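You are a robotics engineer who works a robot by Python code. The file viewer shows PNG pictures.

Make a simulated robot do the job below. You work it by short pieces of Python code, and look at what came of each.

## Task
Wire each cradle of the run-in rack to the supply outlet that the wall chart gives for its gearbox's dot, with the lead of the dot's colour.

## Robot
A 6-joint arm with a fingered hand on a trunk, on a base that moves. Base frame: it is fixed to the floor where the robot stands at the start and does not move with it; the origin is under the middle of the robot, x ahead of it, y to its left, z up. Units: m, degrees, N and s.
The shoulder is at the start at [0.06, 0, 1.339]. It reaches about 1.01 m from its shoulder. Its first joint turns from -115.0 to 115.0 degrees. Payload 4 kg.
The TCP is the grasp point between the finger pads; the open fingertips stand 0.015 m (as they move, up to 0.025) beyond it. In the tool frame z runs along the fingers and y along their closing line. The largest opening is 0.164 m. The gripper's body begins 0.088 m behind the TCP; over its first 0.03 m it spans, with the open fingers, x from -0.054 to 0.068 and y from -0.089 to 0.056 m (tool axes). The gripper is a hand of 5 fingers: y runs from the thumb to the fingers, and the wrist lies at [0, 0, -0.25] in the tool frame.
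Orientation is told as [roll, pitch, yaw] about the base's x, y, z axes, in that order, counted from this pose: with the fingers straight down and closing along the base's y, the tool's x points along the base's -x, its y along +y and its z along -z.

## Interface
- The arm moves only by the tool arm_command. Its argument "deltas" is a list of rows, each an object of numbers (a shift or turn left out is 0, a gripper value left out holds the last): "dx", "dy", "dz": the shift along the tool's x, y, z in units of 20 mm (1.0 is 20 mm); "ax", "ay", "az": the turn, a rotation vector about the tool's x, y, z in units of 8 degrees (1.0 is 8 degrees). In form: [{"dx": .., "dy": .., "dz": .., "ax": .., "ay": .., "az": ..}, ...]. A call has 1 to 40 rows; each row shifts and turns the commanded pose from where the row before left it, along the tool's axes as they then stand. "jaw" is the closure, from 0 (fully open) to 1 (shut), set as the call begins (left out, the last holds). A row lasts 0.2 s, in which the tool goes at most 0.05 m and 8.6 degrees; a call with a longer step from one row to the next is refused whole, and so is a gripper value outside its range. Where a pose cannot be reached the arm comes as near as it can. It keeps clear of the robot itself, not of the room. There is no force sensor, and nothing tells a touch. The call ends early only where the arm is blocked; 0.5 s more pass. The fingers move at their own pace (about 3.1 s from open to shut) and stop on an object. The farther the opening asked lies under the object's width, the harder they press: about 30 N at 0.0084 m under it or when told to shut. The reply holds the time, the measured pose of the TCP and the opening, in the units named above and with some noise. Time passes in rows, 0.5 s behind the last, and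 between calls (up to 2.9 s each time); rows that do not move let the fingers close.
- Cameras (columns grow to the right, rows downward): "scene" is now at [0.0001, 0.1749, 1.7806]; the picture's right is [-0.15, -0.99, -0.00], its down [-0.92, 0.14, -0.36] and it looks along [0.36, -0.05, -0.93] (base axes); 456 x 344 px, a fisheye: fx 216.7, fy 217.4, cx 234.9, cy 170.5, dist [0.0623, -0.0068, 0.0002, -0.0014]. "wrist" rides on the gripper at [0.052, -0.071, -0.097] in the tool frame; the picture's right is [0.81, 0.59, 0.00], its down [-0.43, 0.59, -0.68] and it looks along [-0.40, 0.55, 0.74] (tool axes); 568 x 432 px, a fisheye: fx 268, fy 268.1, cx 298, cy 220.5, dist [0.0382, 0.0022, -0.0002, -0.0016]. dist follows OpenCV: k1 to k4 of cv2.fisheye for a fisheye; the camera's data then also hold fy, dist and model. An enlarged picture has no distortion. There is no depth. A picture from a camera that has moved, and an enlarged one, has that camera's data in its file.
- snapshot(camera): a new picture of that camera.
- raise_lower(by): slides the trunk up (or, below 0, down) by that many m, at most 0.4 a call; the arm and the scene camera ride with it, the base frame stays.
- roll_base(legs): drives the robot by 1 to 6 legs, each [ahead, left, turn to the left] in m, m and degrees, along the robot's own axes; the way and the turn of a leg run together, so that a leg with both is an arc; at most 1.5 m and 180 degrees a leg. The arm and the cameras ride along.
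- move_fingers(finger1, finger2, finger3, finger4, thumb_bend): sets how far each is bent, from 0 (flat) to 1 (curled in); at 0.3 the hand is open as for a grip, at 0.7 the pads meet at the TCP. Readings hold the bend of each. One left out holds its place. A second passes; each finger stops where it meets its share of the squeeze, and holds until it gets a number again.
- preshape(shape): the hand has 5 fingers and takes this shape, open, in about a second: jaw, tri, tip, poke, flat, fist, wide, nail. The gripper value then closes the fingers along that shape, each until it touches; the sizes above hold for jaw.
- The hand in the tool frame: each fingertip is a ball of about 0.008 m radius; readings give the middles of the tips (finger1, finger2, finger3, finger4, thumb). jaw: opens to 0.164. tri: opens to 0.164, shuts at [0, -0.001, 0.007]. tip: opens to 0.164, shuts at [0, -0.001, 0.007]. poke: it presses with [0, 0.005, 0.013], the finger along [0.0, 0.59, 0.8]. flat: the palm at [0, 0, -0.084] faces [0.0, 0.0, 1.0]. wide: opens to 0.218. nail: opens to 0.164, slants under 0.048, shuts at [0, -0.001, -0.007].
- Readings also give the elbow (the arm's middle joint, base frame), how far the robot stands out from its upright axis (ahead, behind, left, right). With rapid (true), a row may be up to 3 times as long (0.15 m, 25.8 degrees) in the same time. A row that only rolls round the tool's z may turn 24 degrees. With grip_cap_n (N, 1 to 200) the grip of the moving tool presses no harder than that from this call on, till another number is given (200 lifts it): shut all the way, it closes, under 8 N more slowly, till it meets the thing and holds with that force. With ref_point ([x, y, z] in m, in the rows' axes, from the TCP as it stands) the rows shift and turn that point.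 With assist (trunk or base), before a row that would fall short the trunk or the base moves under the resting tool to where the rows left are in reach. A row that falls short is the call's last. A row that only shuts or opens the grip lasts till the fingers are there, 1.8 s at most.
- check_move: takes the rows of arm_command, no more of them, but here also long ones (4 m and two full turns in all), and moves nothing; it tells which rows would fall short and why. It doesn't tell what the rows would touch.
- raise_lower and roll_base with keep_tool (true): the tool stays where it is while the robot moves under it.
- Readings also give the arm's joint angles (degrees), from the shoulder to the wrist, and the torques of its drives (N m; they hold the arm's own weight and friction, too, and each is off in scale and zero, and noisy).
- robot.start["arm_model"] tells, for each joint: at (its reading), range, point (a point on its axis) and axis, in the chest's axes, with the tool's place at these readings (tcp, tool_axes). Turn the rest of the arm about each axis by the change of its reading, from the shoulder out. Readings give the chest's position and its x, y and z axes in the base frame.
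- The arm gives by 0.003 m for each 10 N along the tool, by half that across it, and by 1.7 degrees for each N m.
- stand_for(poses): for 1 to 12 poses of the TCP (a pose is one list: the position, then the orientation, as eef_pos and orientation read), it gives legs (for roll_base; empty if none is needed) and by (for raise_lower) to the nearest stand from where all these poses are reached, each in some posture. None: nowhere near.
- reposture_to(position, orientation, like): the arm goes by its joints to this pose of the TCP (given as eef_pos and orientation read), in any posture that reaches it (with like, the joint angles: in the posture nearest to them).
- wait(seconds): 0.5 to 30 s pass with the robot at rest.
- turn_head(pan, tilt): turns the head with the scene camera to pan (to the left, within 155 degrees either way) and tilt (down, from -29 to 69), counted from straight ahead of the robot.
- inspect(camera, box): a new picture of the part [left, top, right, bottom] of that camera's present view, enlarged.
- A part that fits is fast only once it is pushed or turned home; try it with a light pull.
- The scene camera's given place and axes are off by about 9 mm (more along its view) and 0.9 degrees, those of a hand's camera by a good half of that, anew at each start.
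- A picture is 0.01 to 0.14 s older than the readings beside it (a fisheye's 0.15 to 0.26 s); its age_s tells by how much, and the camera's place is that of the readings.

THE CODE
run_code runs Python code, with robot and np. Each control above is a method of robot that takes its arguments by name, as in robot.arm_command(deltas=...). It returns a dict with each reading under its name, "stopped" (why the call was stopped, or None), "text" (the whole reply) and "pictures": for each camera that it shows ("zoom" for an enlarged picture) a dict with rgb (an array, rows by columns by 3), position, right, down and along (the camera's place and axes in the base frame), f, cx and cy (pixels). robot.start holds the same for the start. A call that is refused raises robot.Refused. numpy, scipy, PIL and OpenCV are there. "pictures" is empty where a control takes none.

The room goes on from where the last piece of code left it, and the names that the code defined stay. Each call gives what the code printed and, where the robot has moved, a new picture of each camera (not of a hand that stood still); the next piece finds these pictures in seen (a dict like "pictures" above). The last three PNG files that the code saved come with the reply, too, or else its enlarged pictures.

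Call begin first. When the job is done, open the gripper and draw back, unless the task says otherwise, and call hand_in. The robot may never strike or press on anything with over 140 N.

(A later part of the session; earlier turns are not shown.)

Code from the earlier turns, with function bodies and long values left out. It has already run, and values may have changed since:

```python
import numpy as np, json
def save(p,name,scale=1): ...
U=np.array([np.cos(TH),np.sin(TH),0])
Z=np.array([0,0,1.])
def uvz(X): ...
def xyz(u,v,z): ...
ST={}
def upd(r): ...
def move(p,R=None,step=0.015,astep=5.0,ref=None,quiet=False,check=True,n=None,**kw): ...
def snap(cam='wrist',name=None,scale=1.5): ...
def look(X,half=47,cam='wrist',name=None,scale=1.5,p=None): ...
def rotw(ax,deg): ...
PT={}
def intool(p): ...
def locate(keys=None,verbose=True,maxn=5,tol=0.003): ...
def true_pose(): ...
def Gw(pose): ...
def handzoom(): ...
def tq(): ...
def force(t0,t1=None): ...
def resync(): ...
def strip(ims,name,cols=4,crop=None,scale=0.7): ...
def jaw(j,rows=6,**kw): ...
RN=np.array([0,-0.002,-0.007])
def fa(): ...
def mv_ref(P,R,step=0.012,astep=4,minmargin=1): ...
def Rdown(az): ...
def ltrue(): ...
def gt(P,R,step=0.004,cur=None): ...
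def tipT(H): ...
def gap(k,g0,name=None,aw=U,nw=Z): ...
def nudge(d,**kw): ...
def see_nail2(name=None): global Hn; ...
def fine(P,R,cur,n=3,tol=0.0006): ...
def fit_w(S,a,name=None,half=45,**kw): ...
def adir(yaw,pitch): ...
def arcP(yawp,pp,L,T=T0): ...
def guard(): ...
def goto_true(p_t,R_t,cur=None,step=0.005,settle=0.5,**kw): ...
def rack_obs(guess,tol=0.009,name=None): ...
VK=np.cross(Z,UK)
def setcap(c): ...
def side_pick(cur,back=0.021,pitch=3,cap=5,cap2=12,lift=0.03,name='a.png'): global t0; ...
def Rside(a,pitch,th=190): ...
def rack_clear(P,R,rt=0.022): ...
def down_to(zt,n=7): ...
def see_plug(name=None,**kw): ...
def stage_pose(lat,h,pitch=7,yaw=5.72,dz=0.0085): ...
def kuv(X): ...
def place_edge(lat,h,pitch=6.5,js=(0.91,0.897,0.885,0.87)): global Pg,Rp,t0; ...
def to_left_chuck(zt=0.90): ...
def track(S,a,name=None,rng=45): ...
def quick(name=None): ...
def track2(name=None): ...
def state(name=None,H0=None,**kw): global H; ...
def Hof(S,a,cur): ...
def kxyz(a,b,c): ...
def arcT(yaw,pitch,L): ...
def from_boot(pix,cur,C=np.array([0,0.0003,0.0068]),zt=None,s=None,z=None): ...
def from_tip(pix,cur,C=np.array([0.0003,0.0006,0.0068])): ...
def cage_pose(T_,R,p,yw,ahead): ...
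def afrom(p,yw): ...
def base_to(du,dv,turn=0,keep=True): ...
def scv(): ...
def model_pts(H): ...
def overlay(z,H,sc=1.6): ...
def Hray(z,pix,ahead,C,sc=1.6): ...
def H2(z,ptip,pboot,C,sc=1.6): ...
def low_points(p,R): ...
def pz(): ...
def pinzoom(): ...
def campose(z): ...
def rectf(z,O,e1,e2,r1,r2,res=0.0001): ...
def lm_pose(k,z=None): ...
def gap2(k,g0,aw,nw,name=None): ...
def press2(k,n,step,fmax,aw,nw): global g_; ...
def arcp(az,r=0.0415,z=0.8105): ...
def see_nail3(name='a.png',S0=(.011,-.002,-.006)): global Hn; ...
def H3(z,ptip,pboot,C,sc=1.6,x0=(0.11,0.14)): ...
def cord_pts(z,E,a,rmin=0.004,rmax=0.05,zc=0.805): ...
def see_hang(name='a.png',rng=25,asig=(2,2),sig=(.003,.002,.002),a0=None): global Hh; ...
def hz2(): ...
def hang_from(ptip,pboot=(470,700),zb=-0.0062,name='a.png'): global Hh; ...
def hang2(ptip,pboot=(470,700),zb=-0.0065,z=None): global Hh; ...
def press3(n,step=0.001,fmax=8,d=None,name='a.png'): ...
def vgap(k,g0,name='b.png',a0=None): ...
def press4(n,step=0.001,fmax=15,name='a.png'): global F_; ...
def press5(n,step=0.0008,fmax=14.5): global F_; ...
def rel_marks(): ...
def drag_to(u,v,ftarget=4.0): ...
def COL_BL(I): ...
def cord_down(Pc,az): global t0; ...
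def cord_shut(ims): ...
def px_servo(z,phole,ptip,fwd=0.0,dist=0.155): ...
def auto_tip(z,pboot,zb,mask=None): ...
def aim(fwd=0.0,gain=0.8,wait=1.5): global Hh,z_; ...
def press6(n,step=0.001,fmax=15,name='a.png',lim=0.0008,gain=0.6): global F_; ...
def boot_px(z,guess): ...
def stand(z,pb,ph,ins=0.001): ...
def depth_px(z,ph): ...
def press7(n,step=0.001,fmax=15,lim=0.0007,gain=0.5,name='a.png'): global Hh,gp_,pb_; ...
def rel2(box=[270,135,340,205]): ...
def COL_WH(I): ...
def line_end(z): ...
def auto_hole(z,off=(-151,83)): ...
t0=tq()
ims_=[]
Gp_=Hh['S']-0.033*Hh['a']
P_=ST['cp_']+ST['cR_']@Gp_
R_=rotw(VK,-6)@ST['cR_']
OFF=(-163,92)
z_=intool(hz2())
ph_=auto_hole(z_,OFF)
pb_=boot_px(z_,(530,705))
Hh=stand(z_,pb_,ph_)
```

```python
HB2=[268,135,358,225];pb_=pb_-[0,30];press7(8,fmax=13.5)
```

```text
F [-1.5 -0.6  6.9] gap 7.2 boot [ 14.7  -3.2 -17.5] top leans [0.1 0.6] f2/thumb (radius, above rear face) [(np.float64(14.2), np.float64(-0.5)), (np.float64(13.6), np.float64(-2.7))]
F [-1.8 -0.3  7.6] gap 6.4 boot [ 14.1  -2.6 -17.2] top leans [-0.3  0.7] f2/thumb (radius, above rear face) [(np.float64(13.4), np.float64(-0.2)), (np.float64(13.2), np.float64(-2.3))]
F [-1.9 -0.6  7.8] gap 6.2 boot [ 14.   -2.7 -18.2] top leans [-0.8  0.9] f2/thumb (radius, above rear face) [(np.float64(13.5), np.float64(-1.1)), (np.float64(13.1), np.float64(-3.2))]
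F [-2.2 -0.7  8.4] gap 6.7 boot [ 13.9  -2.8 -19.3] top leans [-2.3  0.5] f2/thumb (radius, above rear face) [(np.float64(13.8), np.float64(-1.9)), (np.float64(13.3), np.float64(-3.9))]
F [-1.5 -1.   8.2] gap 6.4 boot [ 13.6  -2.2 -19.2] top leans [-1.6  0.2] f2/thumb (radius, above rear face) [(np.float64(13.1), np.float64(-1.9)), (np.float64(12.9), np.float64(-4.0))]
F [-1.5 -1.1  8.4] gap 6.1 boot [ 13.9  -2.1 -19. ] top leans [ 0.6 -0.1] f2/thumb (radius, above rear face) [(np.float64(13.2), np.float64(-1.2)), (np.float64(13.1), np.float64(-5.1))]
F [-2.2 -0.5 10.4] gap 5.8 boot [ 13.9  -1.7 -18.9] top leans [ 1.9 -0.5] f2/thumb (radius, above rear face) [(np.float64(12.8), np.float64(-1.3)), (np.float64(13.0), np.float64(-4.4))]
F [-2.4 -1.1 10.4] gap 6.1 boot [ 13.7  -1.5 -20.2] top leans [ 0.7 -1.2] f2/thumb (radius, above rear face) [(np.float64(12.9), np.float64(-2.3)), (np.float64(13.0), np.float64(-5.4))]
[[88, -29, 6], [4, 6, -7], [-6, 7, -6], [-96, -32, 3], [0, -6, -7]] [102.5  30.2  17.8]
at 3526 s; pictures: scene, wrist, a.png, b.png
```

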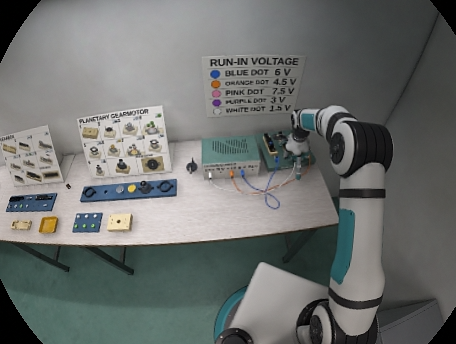

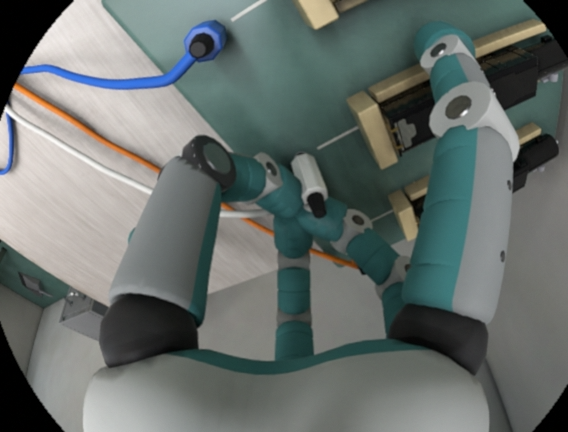

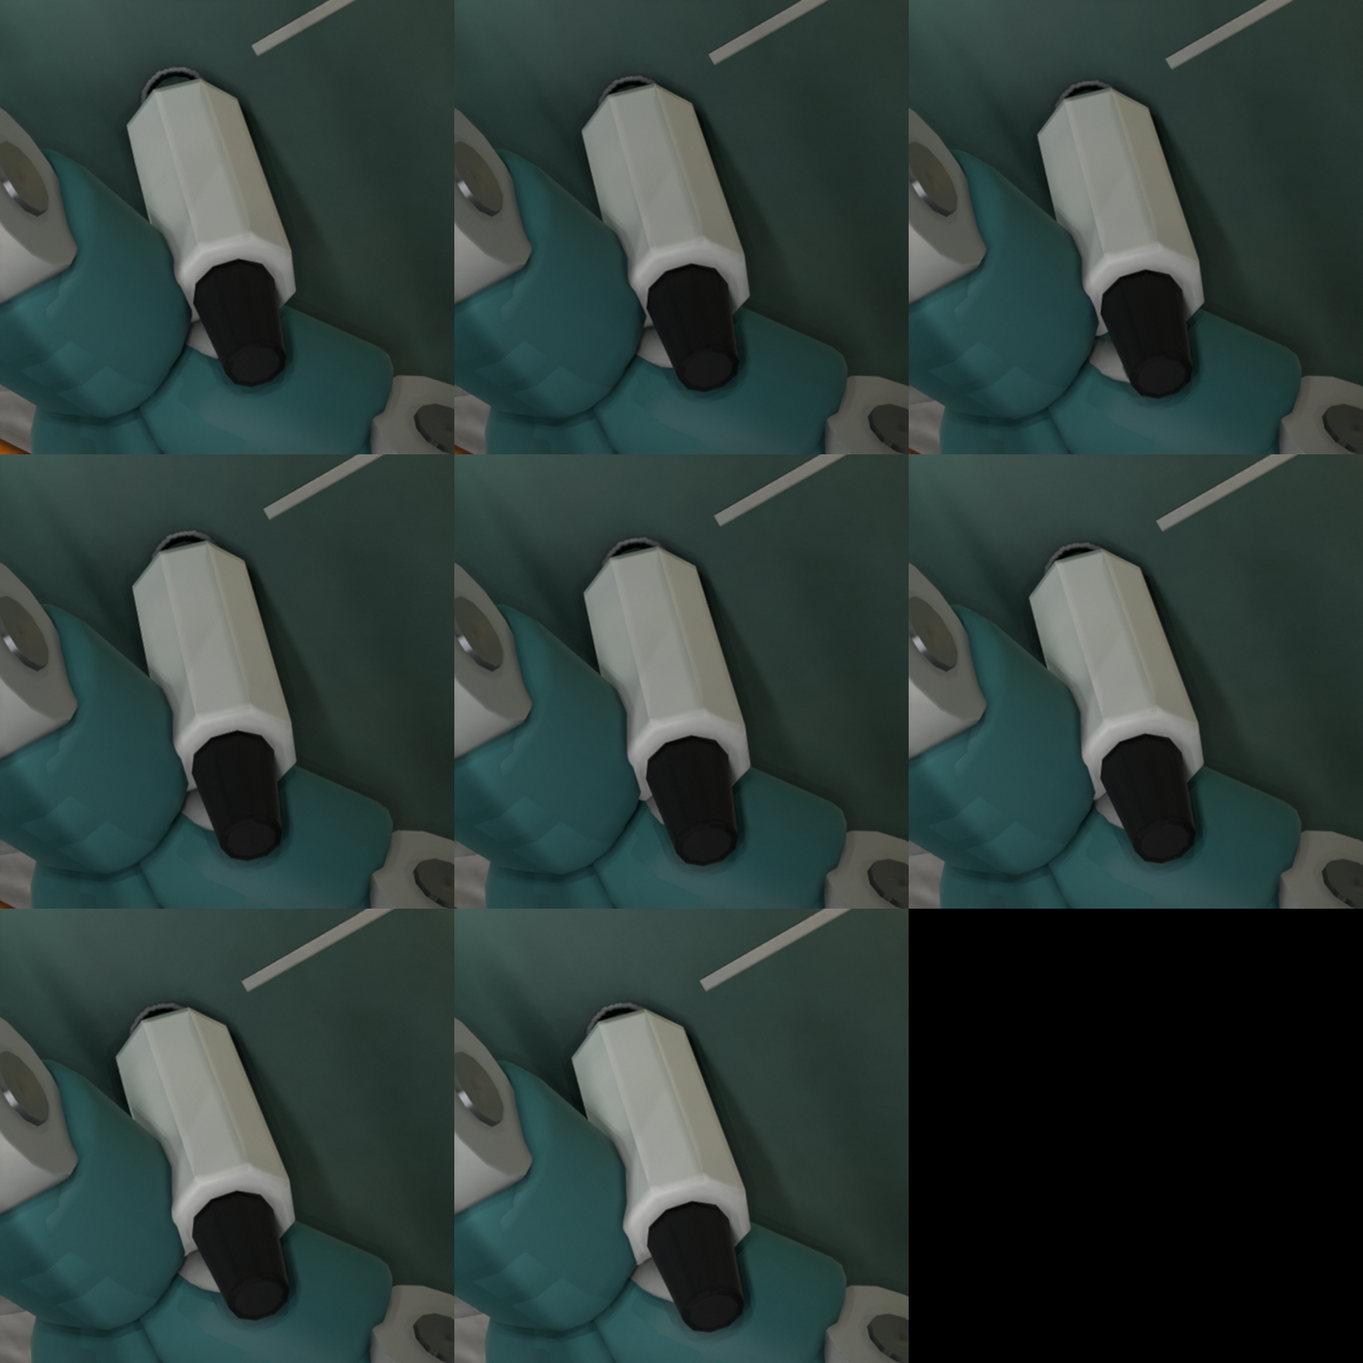

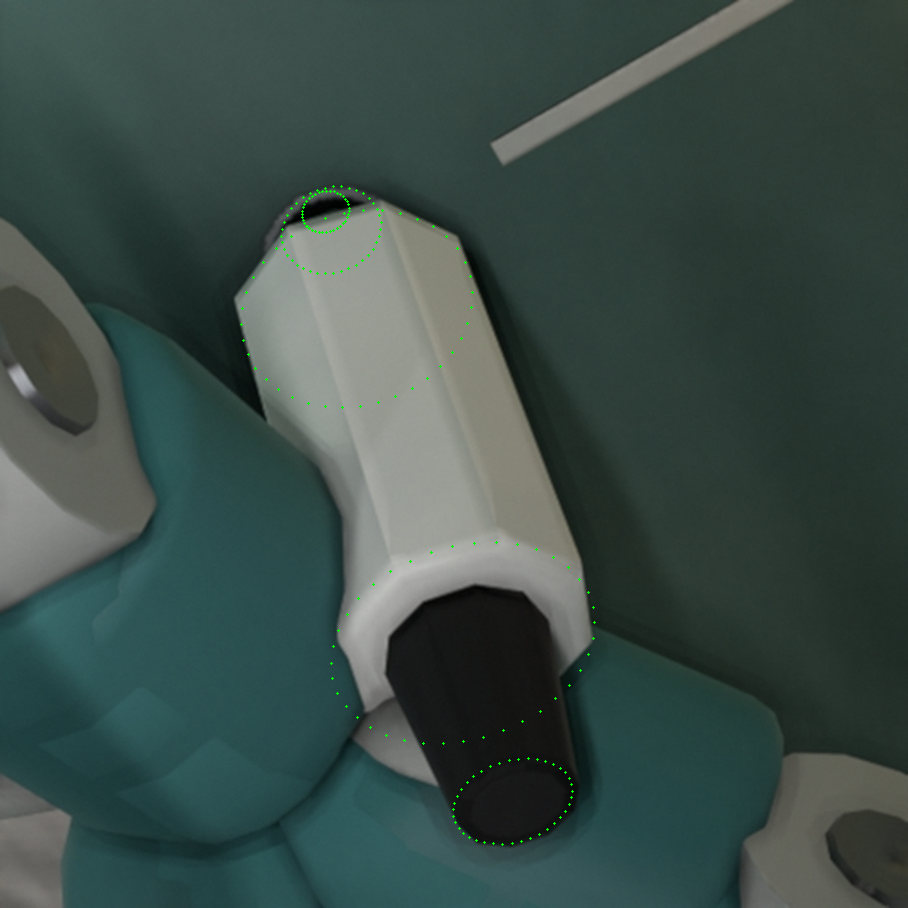

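```python
Gp_=Hh['S']-0.024*Hh['a'];P_=ST['cp_']+ST['cR_']@Gp_;R_=rotw(Z,2.5)@ST['cR_']
move(P_-R_@Gp_,R_,step=0.001,astep=0.7,ref=Gp_,quiet=True);OFF=(-168,88)
press7(5,fmax=14)
```

```text
F [-2.2 -1.2  9.3] gap 5.2 boot [ 13.4  -1.6 -21.5] top leans [-1.  -0.3] f2/thumb (radius, above rear face) [(np.float64(12.8), np.float64(-3.5)), (np.float64(13.0), np.float64(-6.3))]
F [-2.8 -0.9 10.1] gap 5.1 boot [ 12.7  -0.5 -20.9] top leans [-1.6 -1.3] f2/thumb (radius, above rear face) [(np.float64(12.1), np.float64(-3.7)), (np.float64(12.6), np.float64(-5.2))]
F [-3.5 -0.9 10.6] gap 5.1 boot [ 12.8  -0.5 -21. ] top leans [-0.8 -1.5] f2/thumb (radius, above rear face) [(np.float64(12.1), np.float64(-3.9)), (np.float64(11.7), np.float64(-6.0))]
F [-3.7 -0.9 10.9] gap 3.4 boot [ 13.4  -1.1 -21.8] top leans [ 0.3 -0.1] f2/thumb (radius, above rear face) [(np.float64(12.5), np.float64(-5.0)), (np.float64(11.7), np.float64(-6.9))]
F [-4.2 -1.1 10.7] gap 2.3 boot [ 13.7  -1.6 -22.5] top leans [0.4 0.2] f2/thumb (radius, above rear face) [(np.float64(13.1), np.float64(-5.7)), (np.float64(11.7), np.float64(-7.5))]
[[88, -29, 6], [4, 6, -6], [-5, 7, -7], [-96, -32, 2], [1, -7, -7]] [101.8  35.   12.4]
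at 3529 s; pictures: scene, wrist, a.png, b.png
```

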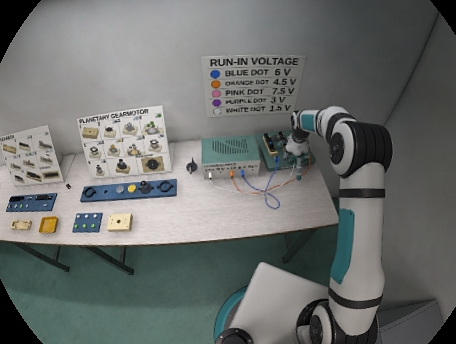

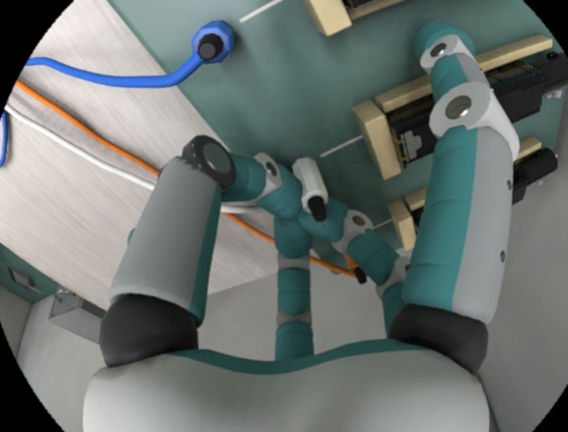

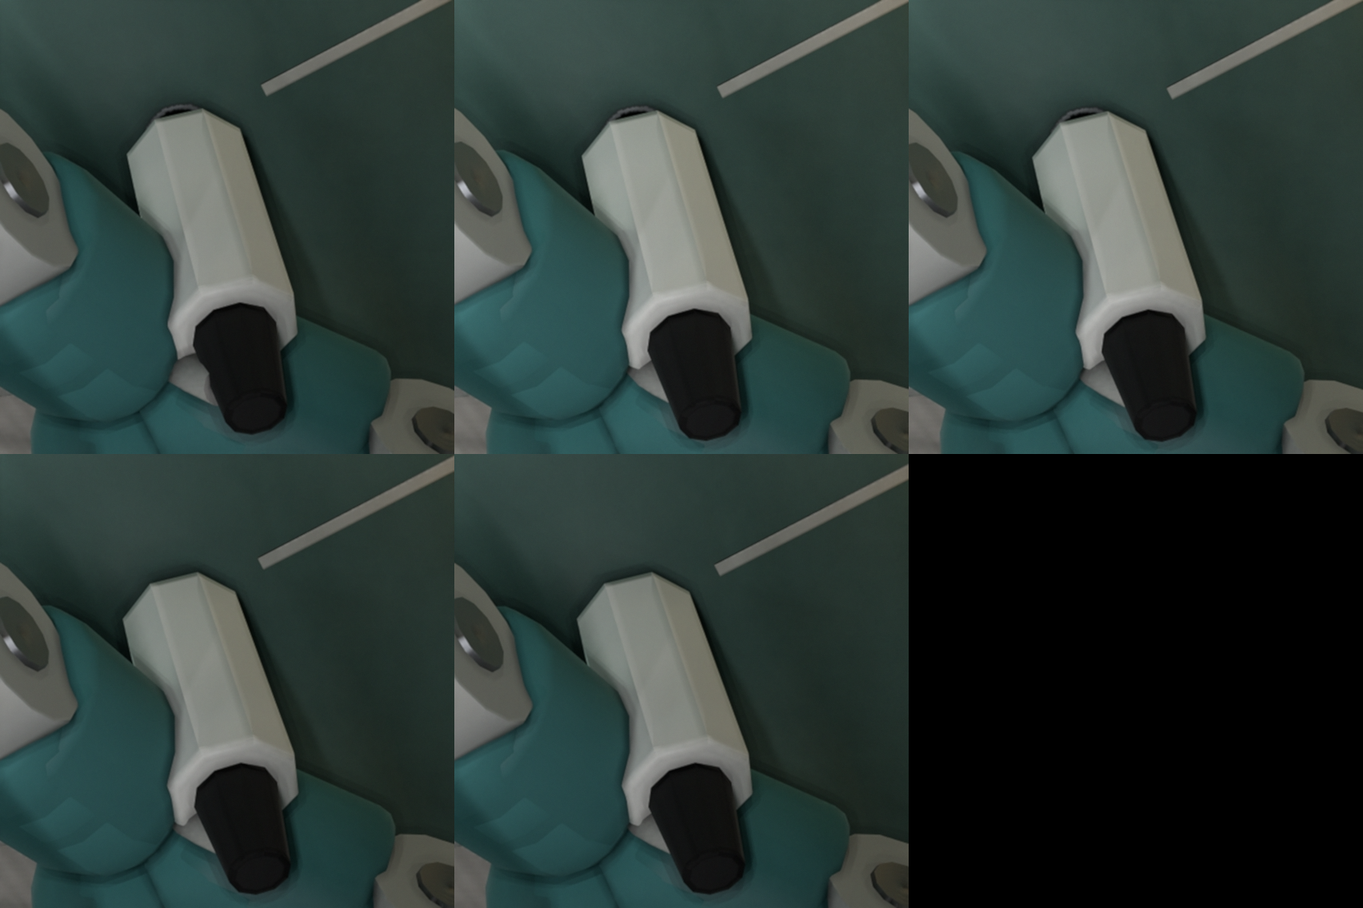

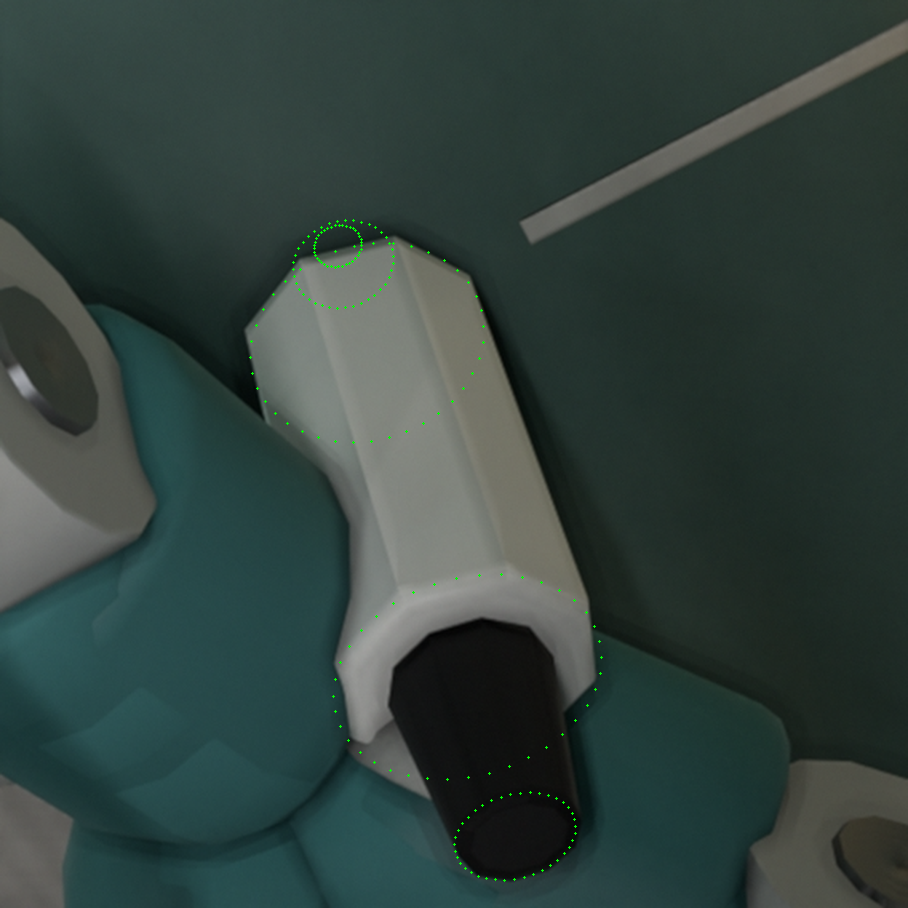

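```python
press7(1,fmax=14)
for i_ in range(8):
    nudge(0.0015*Z);F2_=force(t0);print(F2_.round(1))
    if F2_[2]<1.0: break
jaw(0.93,4,grip_cap_n=8);jaw(0.84,5,grip_cap_n=200);print(force(t0).round(1),fa());resync()
move(ST['cp_']+0.026*Z,step=0.003,quiet=True);print(force(t0).round(1))
G=RN.copy();Rh=Rdown(8)
mv_ref(PT['r2']+0.058*Z,Rh,step=0.004,astep=1.5);upd(robot.wait(seconds=0.5));save(handzoom(),'a.png',1.4)
print([kuv(ST['p']+ST['R']@f_) for f_ in np.array(ST['r']['fingertips'])])
```

```text
F [-3.7 -0.9 10.9] gap 1.0 boot [ 12.8  -0.6 -21.3] top leans [-0.9 -1. ] f2/thumb (radius, above rear face) [(np.float64(12.0), np.float64(-4.2)), (np.float64(11.6), np.float64(-6.1))]
[[88, -29, 6], [4, 6, -6], [-6, 6, -7], [-97, -32, 2], [1, -7, -7]] [101.7  35.   12. ]
[-3.4 -0.9  8.9]
[-2.7 -1.   6.9]
[-1.8 -0.   4.8]
[-1.4 -0.7  3. ]
[-0.6 -0.5  1.7]
[-1.1 -0.7  1.3]
[-0.8 -0.3 -0.6]
[-0.7 -0.   1.6] [[111, -37, -10], [13, 17, -7], [-12, 17, -8], [-113, -38, -11], [0, -21, -6]]
[-0.5 -0.2  1.6]
G [ 0.8418 -0.3692  0.8946] err mm [ 2.2  1.3 -1.8] deg [ 0.41  0.02 -0.2 ] q [-21.2  53.3   0.   65.1   0.5  61.8  71.8]
[array([139.7,  40.8,  59.3]), array([ 43.6, -17. ,  56. ]), array([ 18.6, -17.9,  57.1]), array([-83.7,  32.6,  60.3]), array([29. , 20.5, 55.4])]
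at 3542 s; pictures: scene, wrist, b.png, a.png
```

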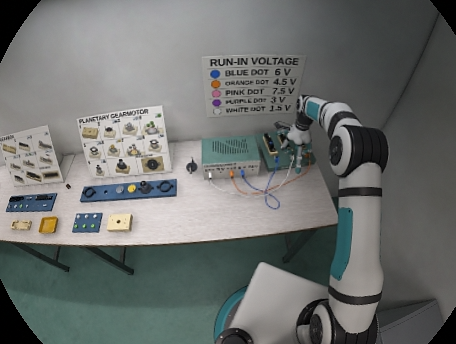

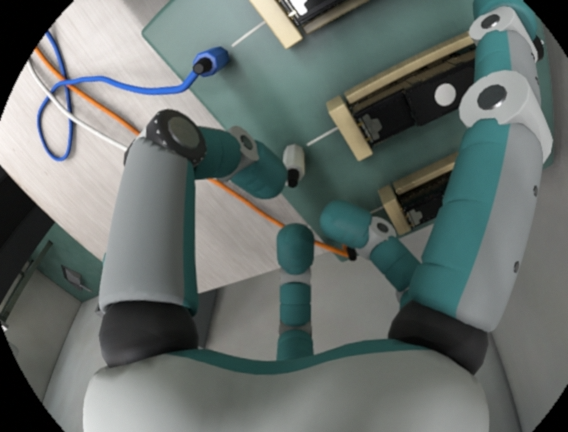

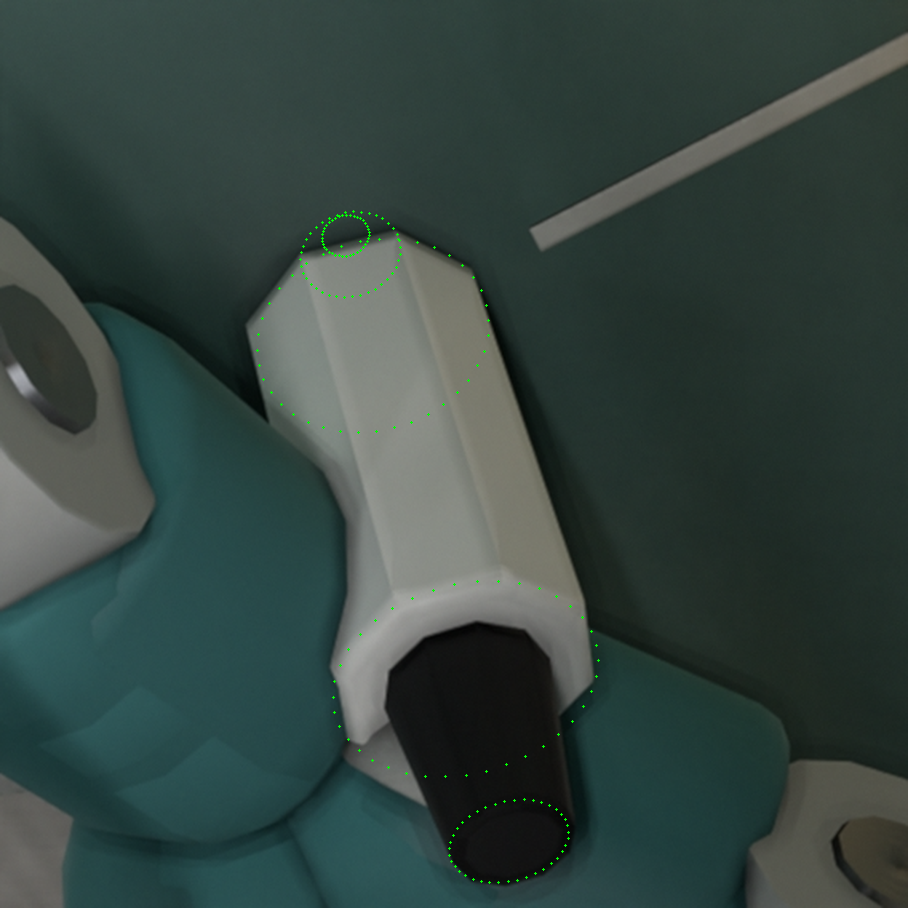

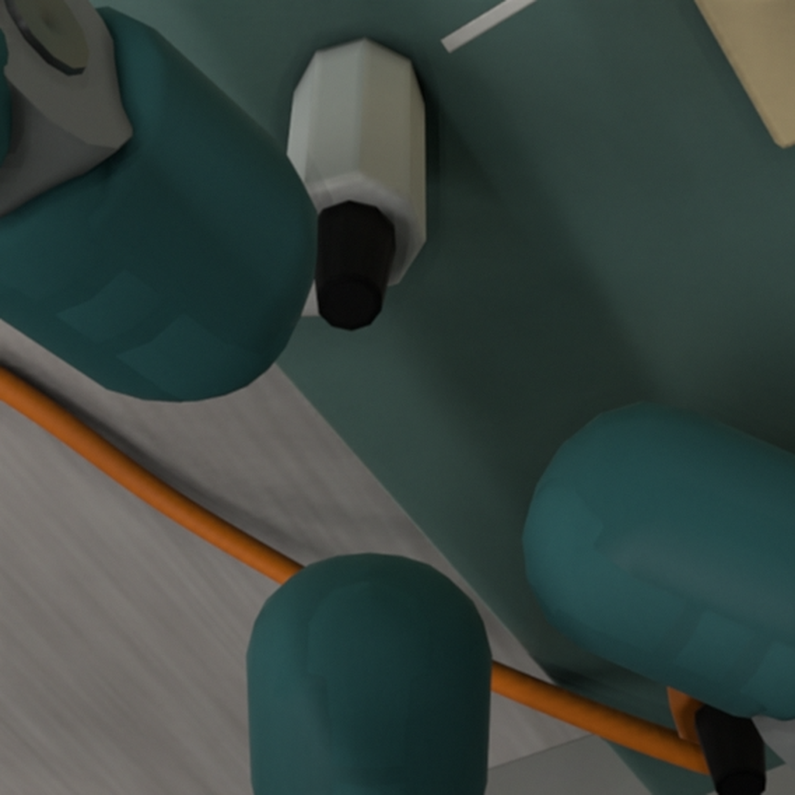

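```python
cur=gt(PT['r2']+0.042*Z,Rh,step=0.003);t0=tq();ims_=[handzoom()]
cur=gt(PT['r2']+0.0355*Z,Rh,step=0.002,cur=cur);print(force(t0).round(1));ims_.append(handzoom())
jaw(0.9,4);ims_.append(handzoom());jaw(1.0,6,grip_cap_n=5);upd(robot.wait(seconds=0.5));ims_.append(handzoom());print(force(t0).round(1),fa(),ST['r']['opening'],kuv(ST['p']+ST['R']@np.array(ST['r']['fingertips'])[0]));strip(ims_,'b.png')
def COL_WH2(I):
    m=(I[...,0]>0.86*I[...,1])&(I.mean(2)>66);m[:,:125]=False;m[:,320:]=False;return m
COL=COL_WH2
setcap(8);ims_=[]
for i_ in range(11):
    nudge(-0.001*Z);F2_=force(t0)
    try: z_,g_=rel2()
    except Exception as e_: z_=hz2();print('no measure',end=' ')
    ims_.append(z_);print('F',F2_.round(1),ST['r']['opening'],kuv(Gw(true_pose())))
    if F2_[2]>15: break
strip(ims_,'a.png',cols=5,scale=0.5);print(fa())
```

```text
ring [ 837.6 -371.2  879.8] want [ 839.6 -370.4  880.4]
ring [ 841.3 -369.9  873.9] want [ 839.6 -370.4  873.9]
[-0.1  0.   0.2]
[-0.2  0.2 -0.4] [[107, -34, -5], [5, 6, -7], [-5, 7, -7], [-100, -34, -1], [0, -11, -8]] 0.0024 [135.5  37.2  32.1]
gap~-0.13 dy -1.3 F [-0.   0.7  1.5] 0.0024 [29.4  0.3 35.4]
gap~-0.06 dy -0.8 F [0.9 1.3 2.7] 0.0023 [29.   0.3 35.2]
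gap~0.05 dy 0.0 F [-0.5  1.5  5. ] 0.0023 [29.3  0.2 35.1]
gap~0.05 dy 0.1 F [0.2 1.9 6.6] 0.0024 [29.2  0.2 34.9]
gap~-0.09 dy -0.9 F [-1.2  1.2  7.9] 0.0024 [29.6 -0.8 35.1]
gap~-0.26 dy -2.1 F [-1.2  1.9  9.3] 0.0025 [29.4 -0.9 35. ]
gap~-0.05 dy -0.5 F [-1.4  2.3 11.1] 0.0025 [29.4 -0.9 35. ]
gap~-0.12 dy -1.0 F [-1.7  2.3 12.4] 0.0027 [29.4 -1.  34.8]
gap~-0.04 dy -0.6 F [-1.7  1.3 13.5] 0.0027 [28.5  0.2 33.8]
gap~-0.07 dy -0.8 F [-2.4  2.1 15.8] 0.0032 [28.6  0.1 33.5]
[[89, -29, 5], [5, 5, -7], [-6, 8, -7], [-90, -29, 5], [1, -10, -8]]
at 3555 s; pictures: scene, wrist, b.png, a.png
```

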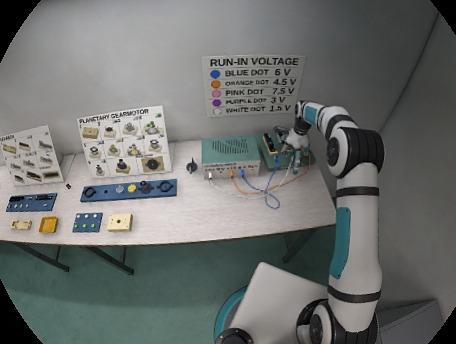

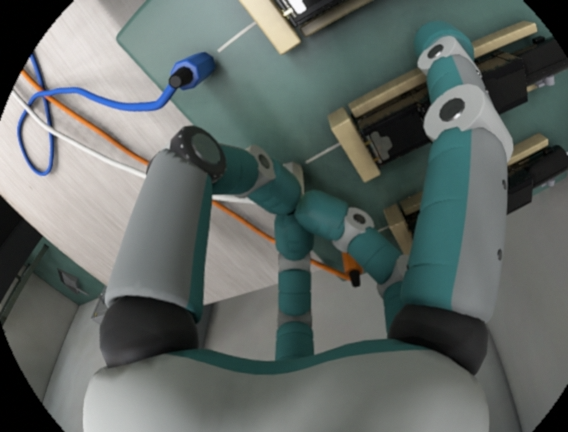

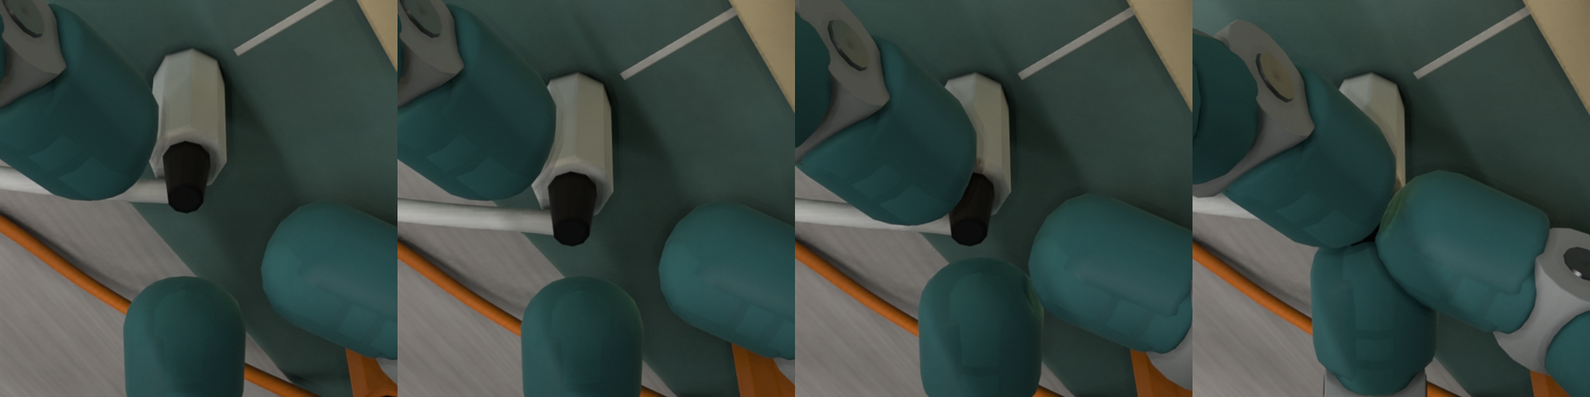

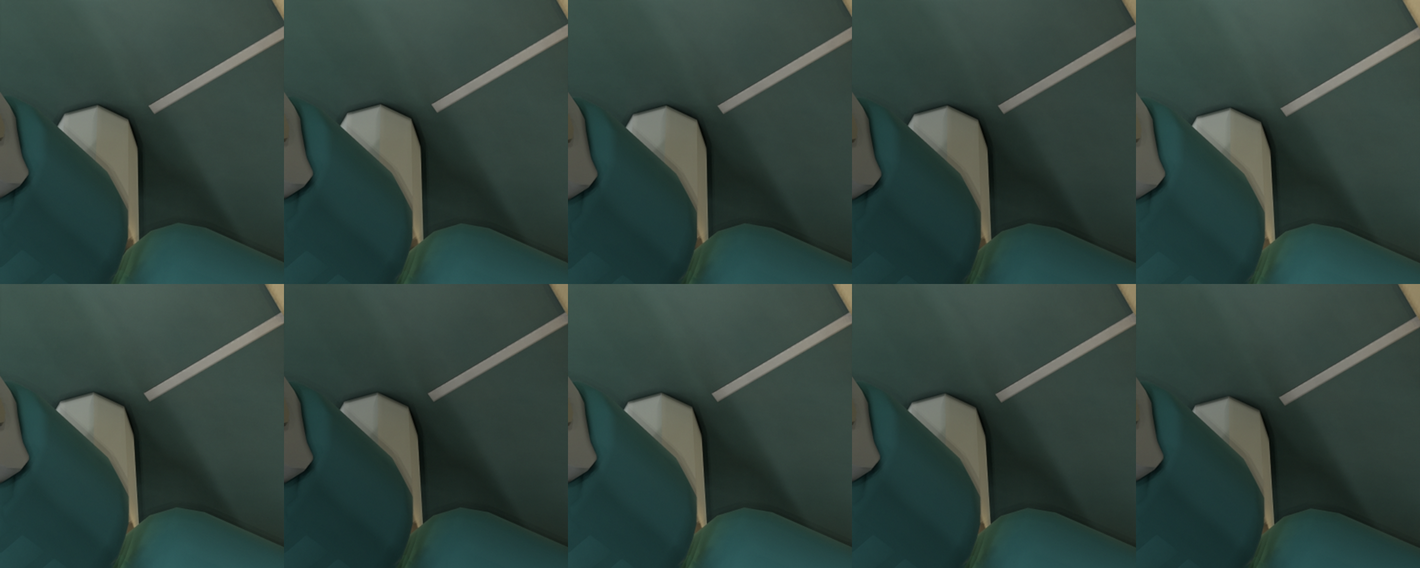

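```python
for i_ in range(15):
    nudge(0.0012*Z);F2_=force(t0);z_,g_=rel2();h_=kuv(Gw(true_pose()));print('F',F2_.round(1),ST['r']['opening'],h_)
    if F2_[2]<-2.0 or h_[2]>38.5: break
save(z_,'a.png')
```

```text
gap~-0.22 dy -2.0 F [-1.8  2.2 12.2] 0.0032 [28.6  0.1 33.5]
gap~-0.13 dy -1.3 F [-1.3  2.4 10.4] 0.0033 [28.6  0.  33.6]
gap~-0.15 dy -1.5 F [-0.6  2.3  8.3] 0.0032 [28.6  0.  33.7]
gap~-0.03 dy -0.7 F [0.  2.2 6.1] 0.0032 [28.5  0.1 33.8]
gap~-0.05 dy -0.9 F [0.7 1.9 4.6] 0.0026 [28.4 -0.  34. ]
gap~0.01 dy -0.4 F [0.9 0.7 2.5] 0.0026 [29.   0.  34.5]
gap~-0.24 dy -2.3 F [1.6 1.4 1. ] 0.0022 [29.5 -0.8 34.7]
gap~-0.14 dy -1.6 F [ 1.3  0.4 -0.2] 0.0019 [28.9 -0.7 35.3]
gap~0.02 dy -0.5 F [ 0.8  0.7 -1.2] 0.0018 [29.1 -0.9 35.7]
gap~-0.06 dy -0.9 F [ 0.4  0.1 -3.2] 0.0014 [28.9 -0.2 36.1]
at 3559 s; pictures: scene, wrist, a.png
```

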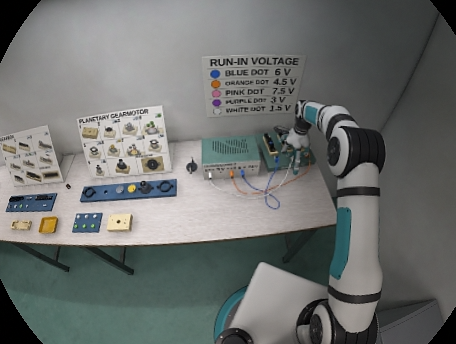

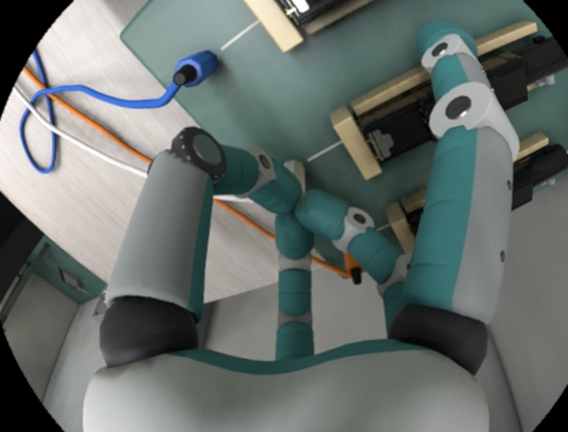

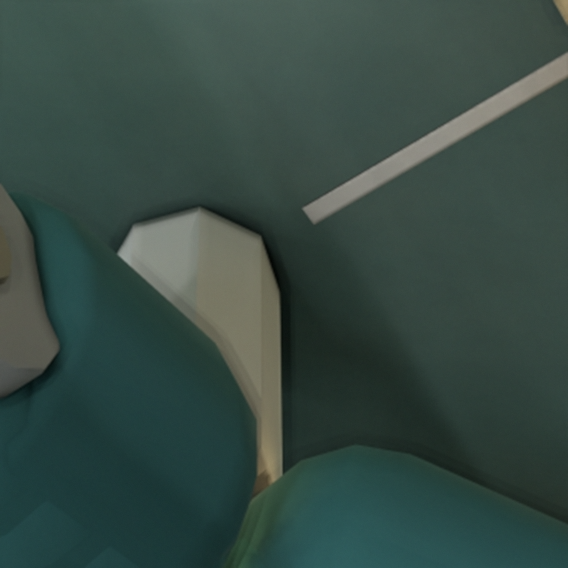

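```python
nudge(-0.0018*Z);jaw(0.92,4);jaw(0.84,5,grip_cap_n=200);print(force(t0).round(1),fa());resync()
move(ST['cp_']+0.02*Z,step=0.003,quiet=True);move(ST['cp_']+0.08*Z,step=0.01)
jaw(0.5,3)
mv_ref(xyz(0.70,-0.38,0.99),Rdown(60),step=0.012,astep=4)
mv_ref(xyz(0.63,-0.39,0.96),Rdown(120),step=0.012,astep=4)
mv_ref(xyz(0.63,-0.39,0.87),Rdown(120),step=0.01);upd(robot.wait(seconds=0.5))
pc_=locate();ims_=[look(PT[k_]+0.012*Z,32,p=pc_) for k_ in ('r1','r2','r3')];strip(ims_,'a.png',cols=3,scale=0.9)
z_=robot.inspect(camera='scene',box=[190,110,340,240])['pictures']['zoom'];save(z_,'b.png',1.8)
```

```text
[ 0.   0.1 -0.1] [[112, -37, -12], [12, 17, -7], [-11, 17, -7], [-114, -37, -11], [0, -21, -8]]
G [ 0.8404 -0.3714  0.9749] err mm [-0.5 -1.4  0.9] deg [-0.08 -0.06 -0.01] q [-21.3  47.4   0.   63.7  -0.3  68.5  72. ]
G [ 0.6988 -0.3802  0.9906] err mm [-1.2 -0.2  0.6] deg [-0.01 -0.14  0.3 ] q [-17.7  24.7   0.   98.2   0.2  56.8  16. ]
G [ 0.63   -0.39    0.9609] err mm [-0.  -0.   0.9] deg [ 0.08  0.12 -0.1 ] q [-14.9  18.6   0.  112.4   0.1  49.1 -46.6]
G [ 0.6302 -0.3897  0.869 ] err mm [ 0.2  0.3 -1. ] deg [ 0.08  0.12 -0.2 ] q [-15.   28.4   0.  113.8   0.1  37.9 -46.4]
locate [] corr mm [0. 0. 0.] deg [0. 0. 0.] res None
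at 3578 s; pictures: scene, wrist, a.png, b.png
```

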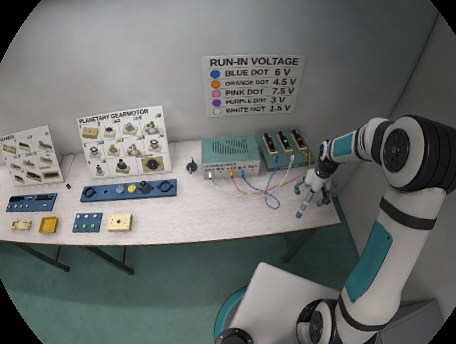

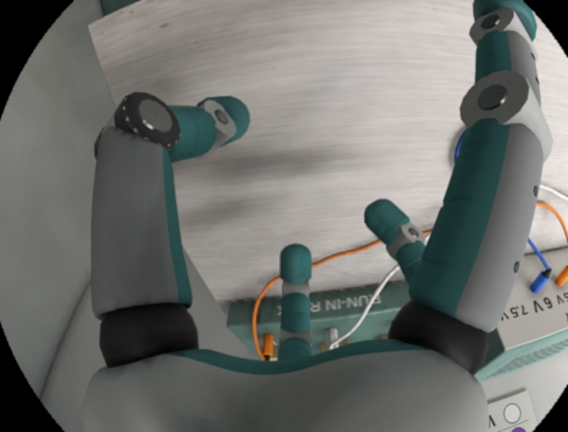

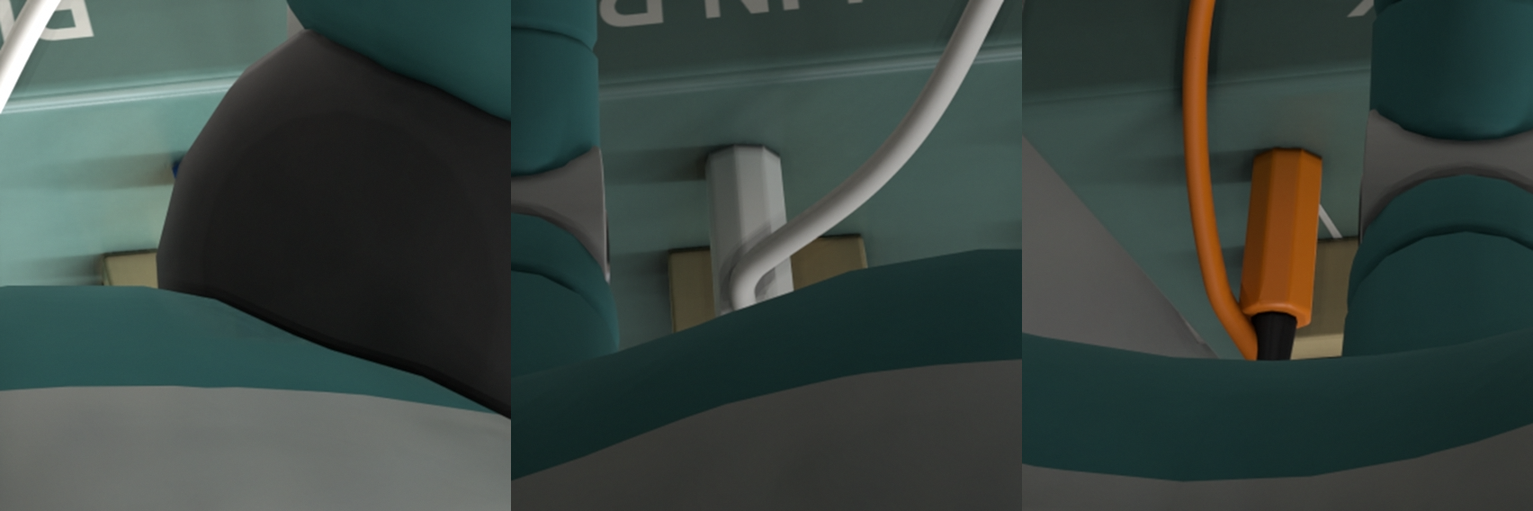

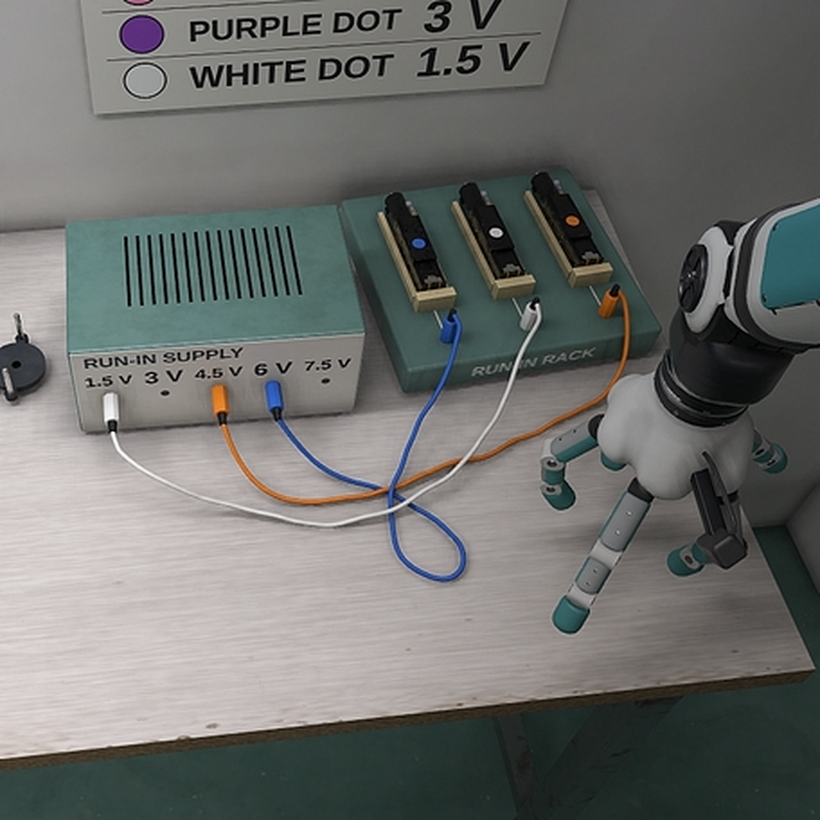

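```python
mv_ref(xyz(0.63,-0.39,0.90),Rdown(138),step=0.01,astep=4);upd(robot.wait(seconds=0.5))
pc_=locate(verbose=False);ims_=[look(PT['r1']+0.012*Z,32,p=pc_)]
mv_ref(xyz(0.64,-0.36,0.98),Rdown(110),step=0.012,astep=4)
mv_ref(xyz(0.68,-0.13,0.97),Rdown(45),step=0.012,astep=4);upd(robot.wait(seconds=0.5))
pc_=locate();print(uvz(pc_['position']));ims_+=[look(PT[k_]-0.012*U,30,p=pc_) for k_ in ('s1','s3','s4')];strip(ims_,'a.png',cols=4,scale=0.7)
```

```text
G [ 0.6287 -0.3903  0.9003] err mm [-1.3 -0.3  0.3] deg [ 0.1  -0.18  0.4 ] q [-14.8  24.7   0.  114.    0.6  41.2 -65.5]
G [ 0.6392 -0.3602  0.9815] err mm [-0.8 -0.2  1.5] deg [0.4 0.1 0. ] q [-18.5  16.9   0.  111.2   0.3  52.1 -33.2]
G [ 0.678  -0.131   0.9698] err mm [-2.  -1.  -0.2] deg [0.18 0.09 0.1 ] q [-44.5  23.4   0.  103.6   0.3  52.9  57.7]
locate ['s5'] corr mm [0.12 0.09 0.01] deg [ 0.001 -0.002  0.002] res 0.0
[ 0.6669 -0.0524  1.067 ]
at 3587 s; pictures: scene, wrist, a.png
```

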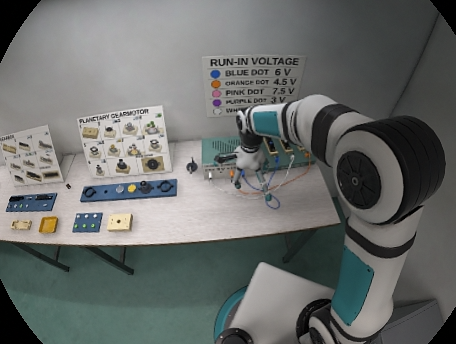

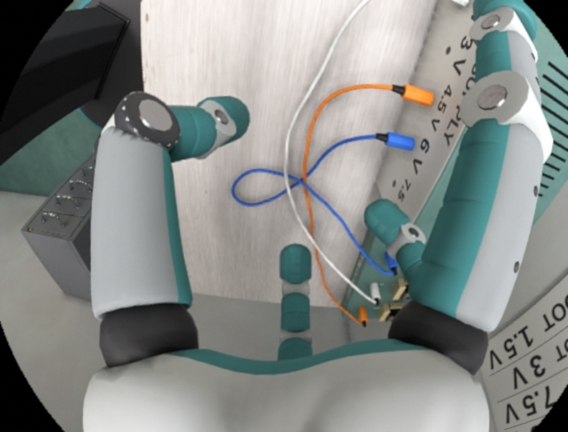

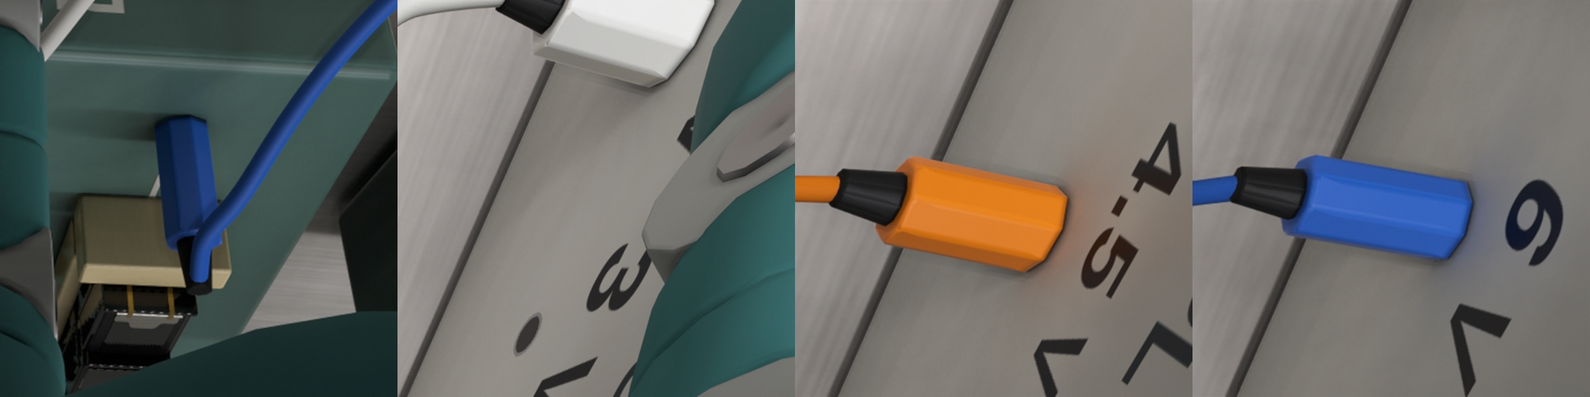

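```python
for k_ in ('s3','s4'):
    try: print(k_,end=' ');gap(k_,0.0)
    except Exception as e_: print(e_)
mv_ref(xyz(0.68,-0.05,0.97),Rdown(45),step=0.012);upd(robot.wait(seconds=0.5))
for k_ in ('s1','s3'):
    try: print(k_,end=' ');gap(k_,0.0)
    except Exception as e_: print(e_)
mv_ref(xyz(0.60,-0.25,1.06),Rdown(90),step=0.015,astep=4)
mv_ref(xyz(0.52,-0.44,1.08),Rdown(100),step=0.015,astep=4)
upd(robot.preshape(shape='jaw'));jaw(0.0,4,grip_cap_n=200);upd(robot.wait(seconds=5))
z_=robot.inspect(camera='scene',box=[185,45,335,235])['pictures']['zoom'];save(z_,'a.png',1.8)
save(snap('scene'),'b.png',2.2);save(robot.start['pictures']['scene'],'c.png',2.2);print(ST['r']['opening'],uvz(ST['p']))
```

```text
s3 gap 0.14 [-0.1  0.2  0. ] [ 0.9998 -0.0086  0.0156] 44.3 66
s4 gap 0.02 [-0.   0.2 -0. ] [ 1.     -0.0065  0.0003] 39.6 68
G [ 0.677  -0.0495  0.9705] err mm [-3.   0.5  0.5] deg [ 0.22 -0.    0.3 ] q [-52.9  26.6   0.   98.5   0.3  54.7  66. ]
s1 gap -0.37 [ 0.4 -0.1  0.1] [ 0.9999 -0.0031  0.0143] 41.8 63
s3 gap -0.09 [ 0.1  0.  -0. ] [ 0.9998 -0.0073  0.0165] 43.0 66
G [ 0.5996 -0.2509  1.059 ] err mm [-0.4 -0.8 -1. ] deg [ 0.41 -0.04 -0.1 ] q [-31.4   3.4   0.  115.9   0.5  60.8  -0.1]
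G [ 0.5197 -0.4408  1.079 ] err mm [-0.3 -0.8 -1. ] deg [ 0.1  -0.02 -0.4 ] q [ -3.3  -3.1   0.  120.2   0.2  62.9 -37.9]
0.1633 [ 0.5215 -0.4404  1.072 ]
at 3603 s; pictures: scene, wrist, a.png, b.png, c.png
```

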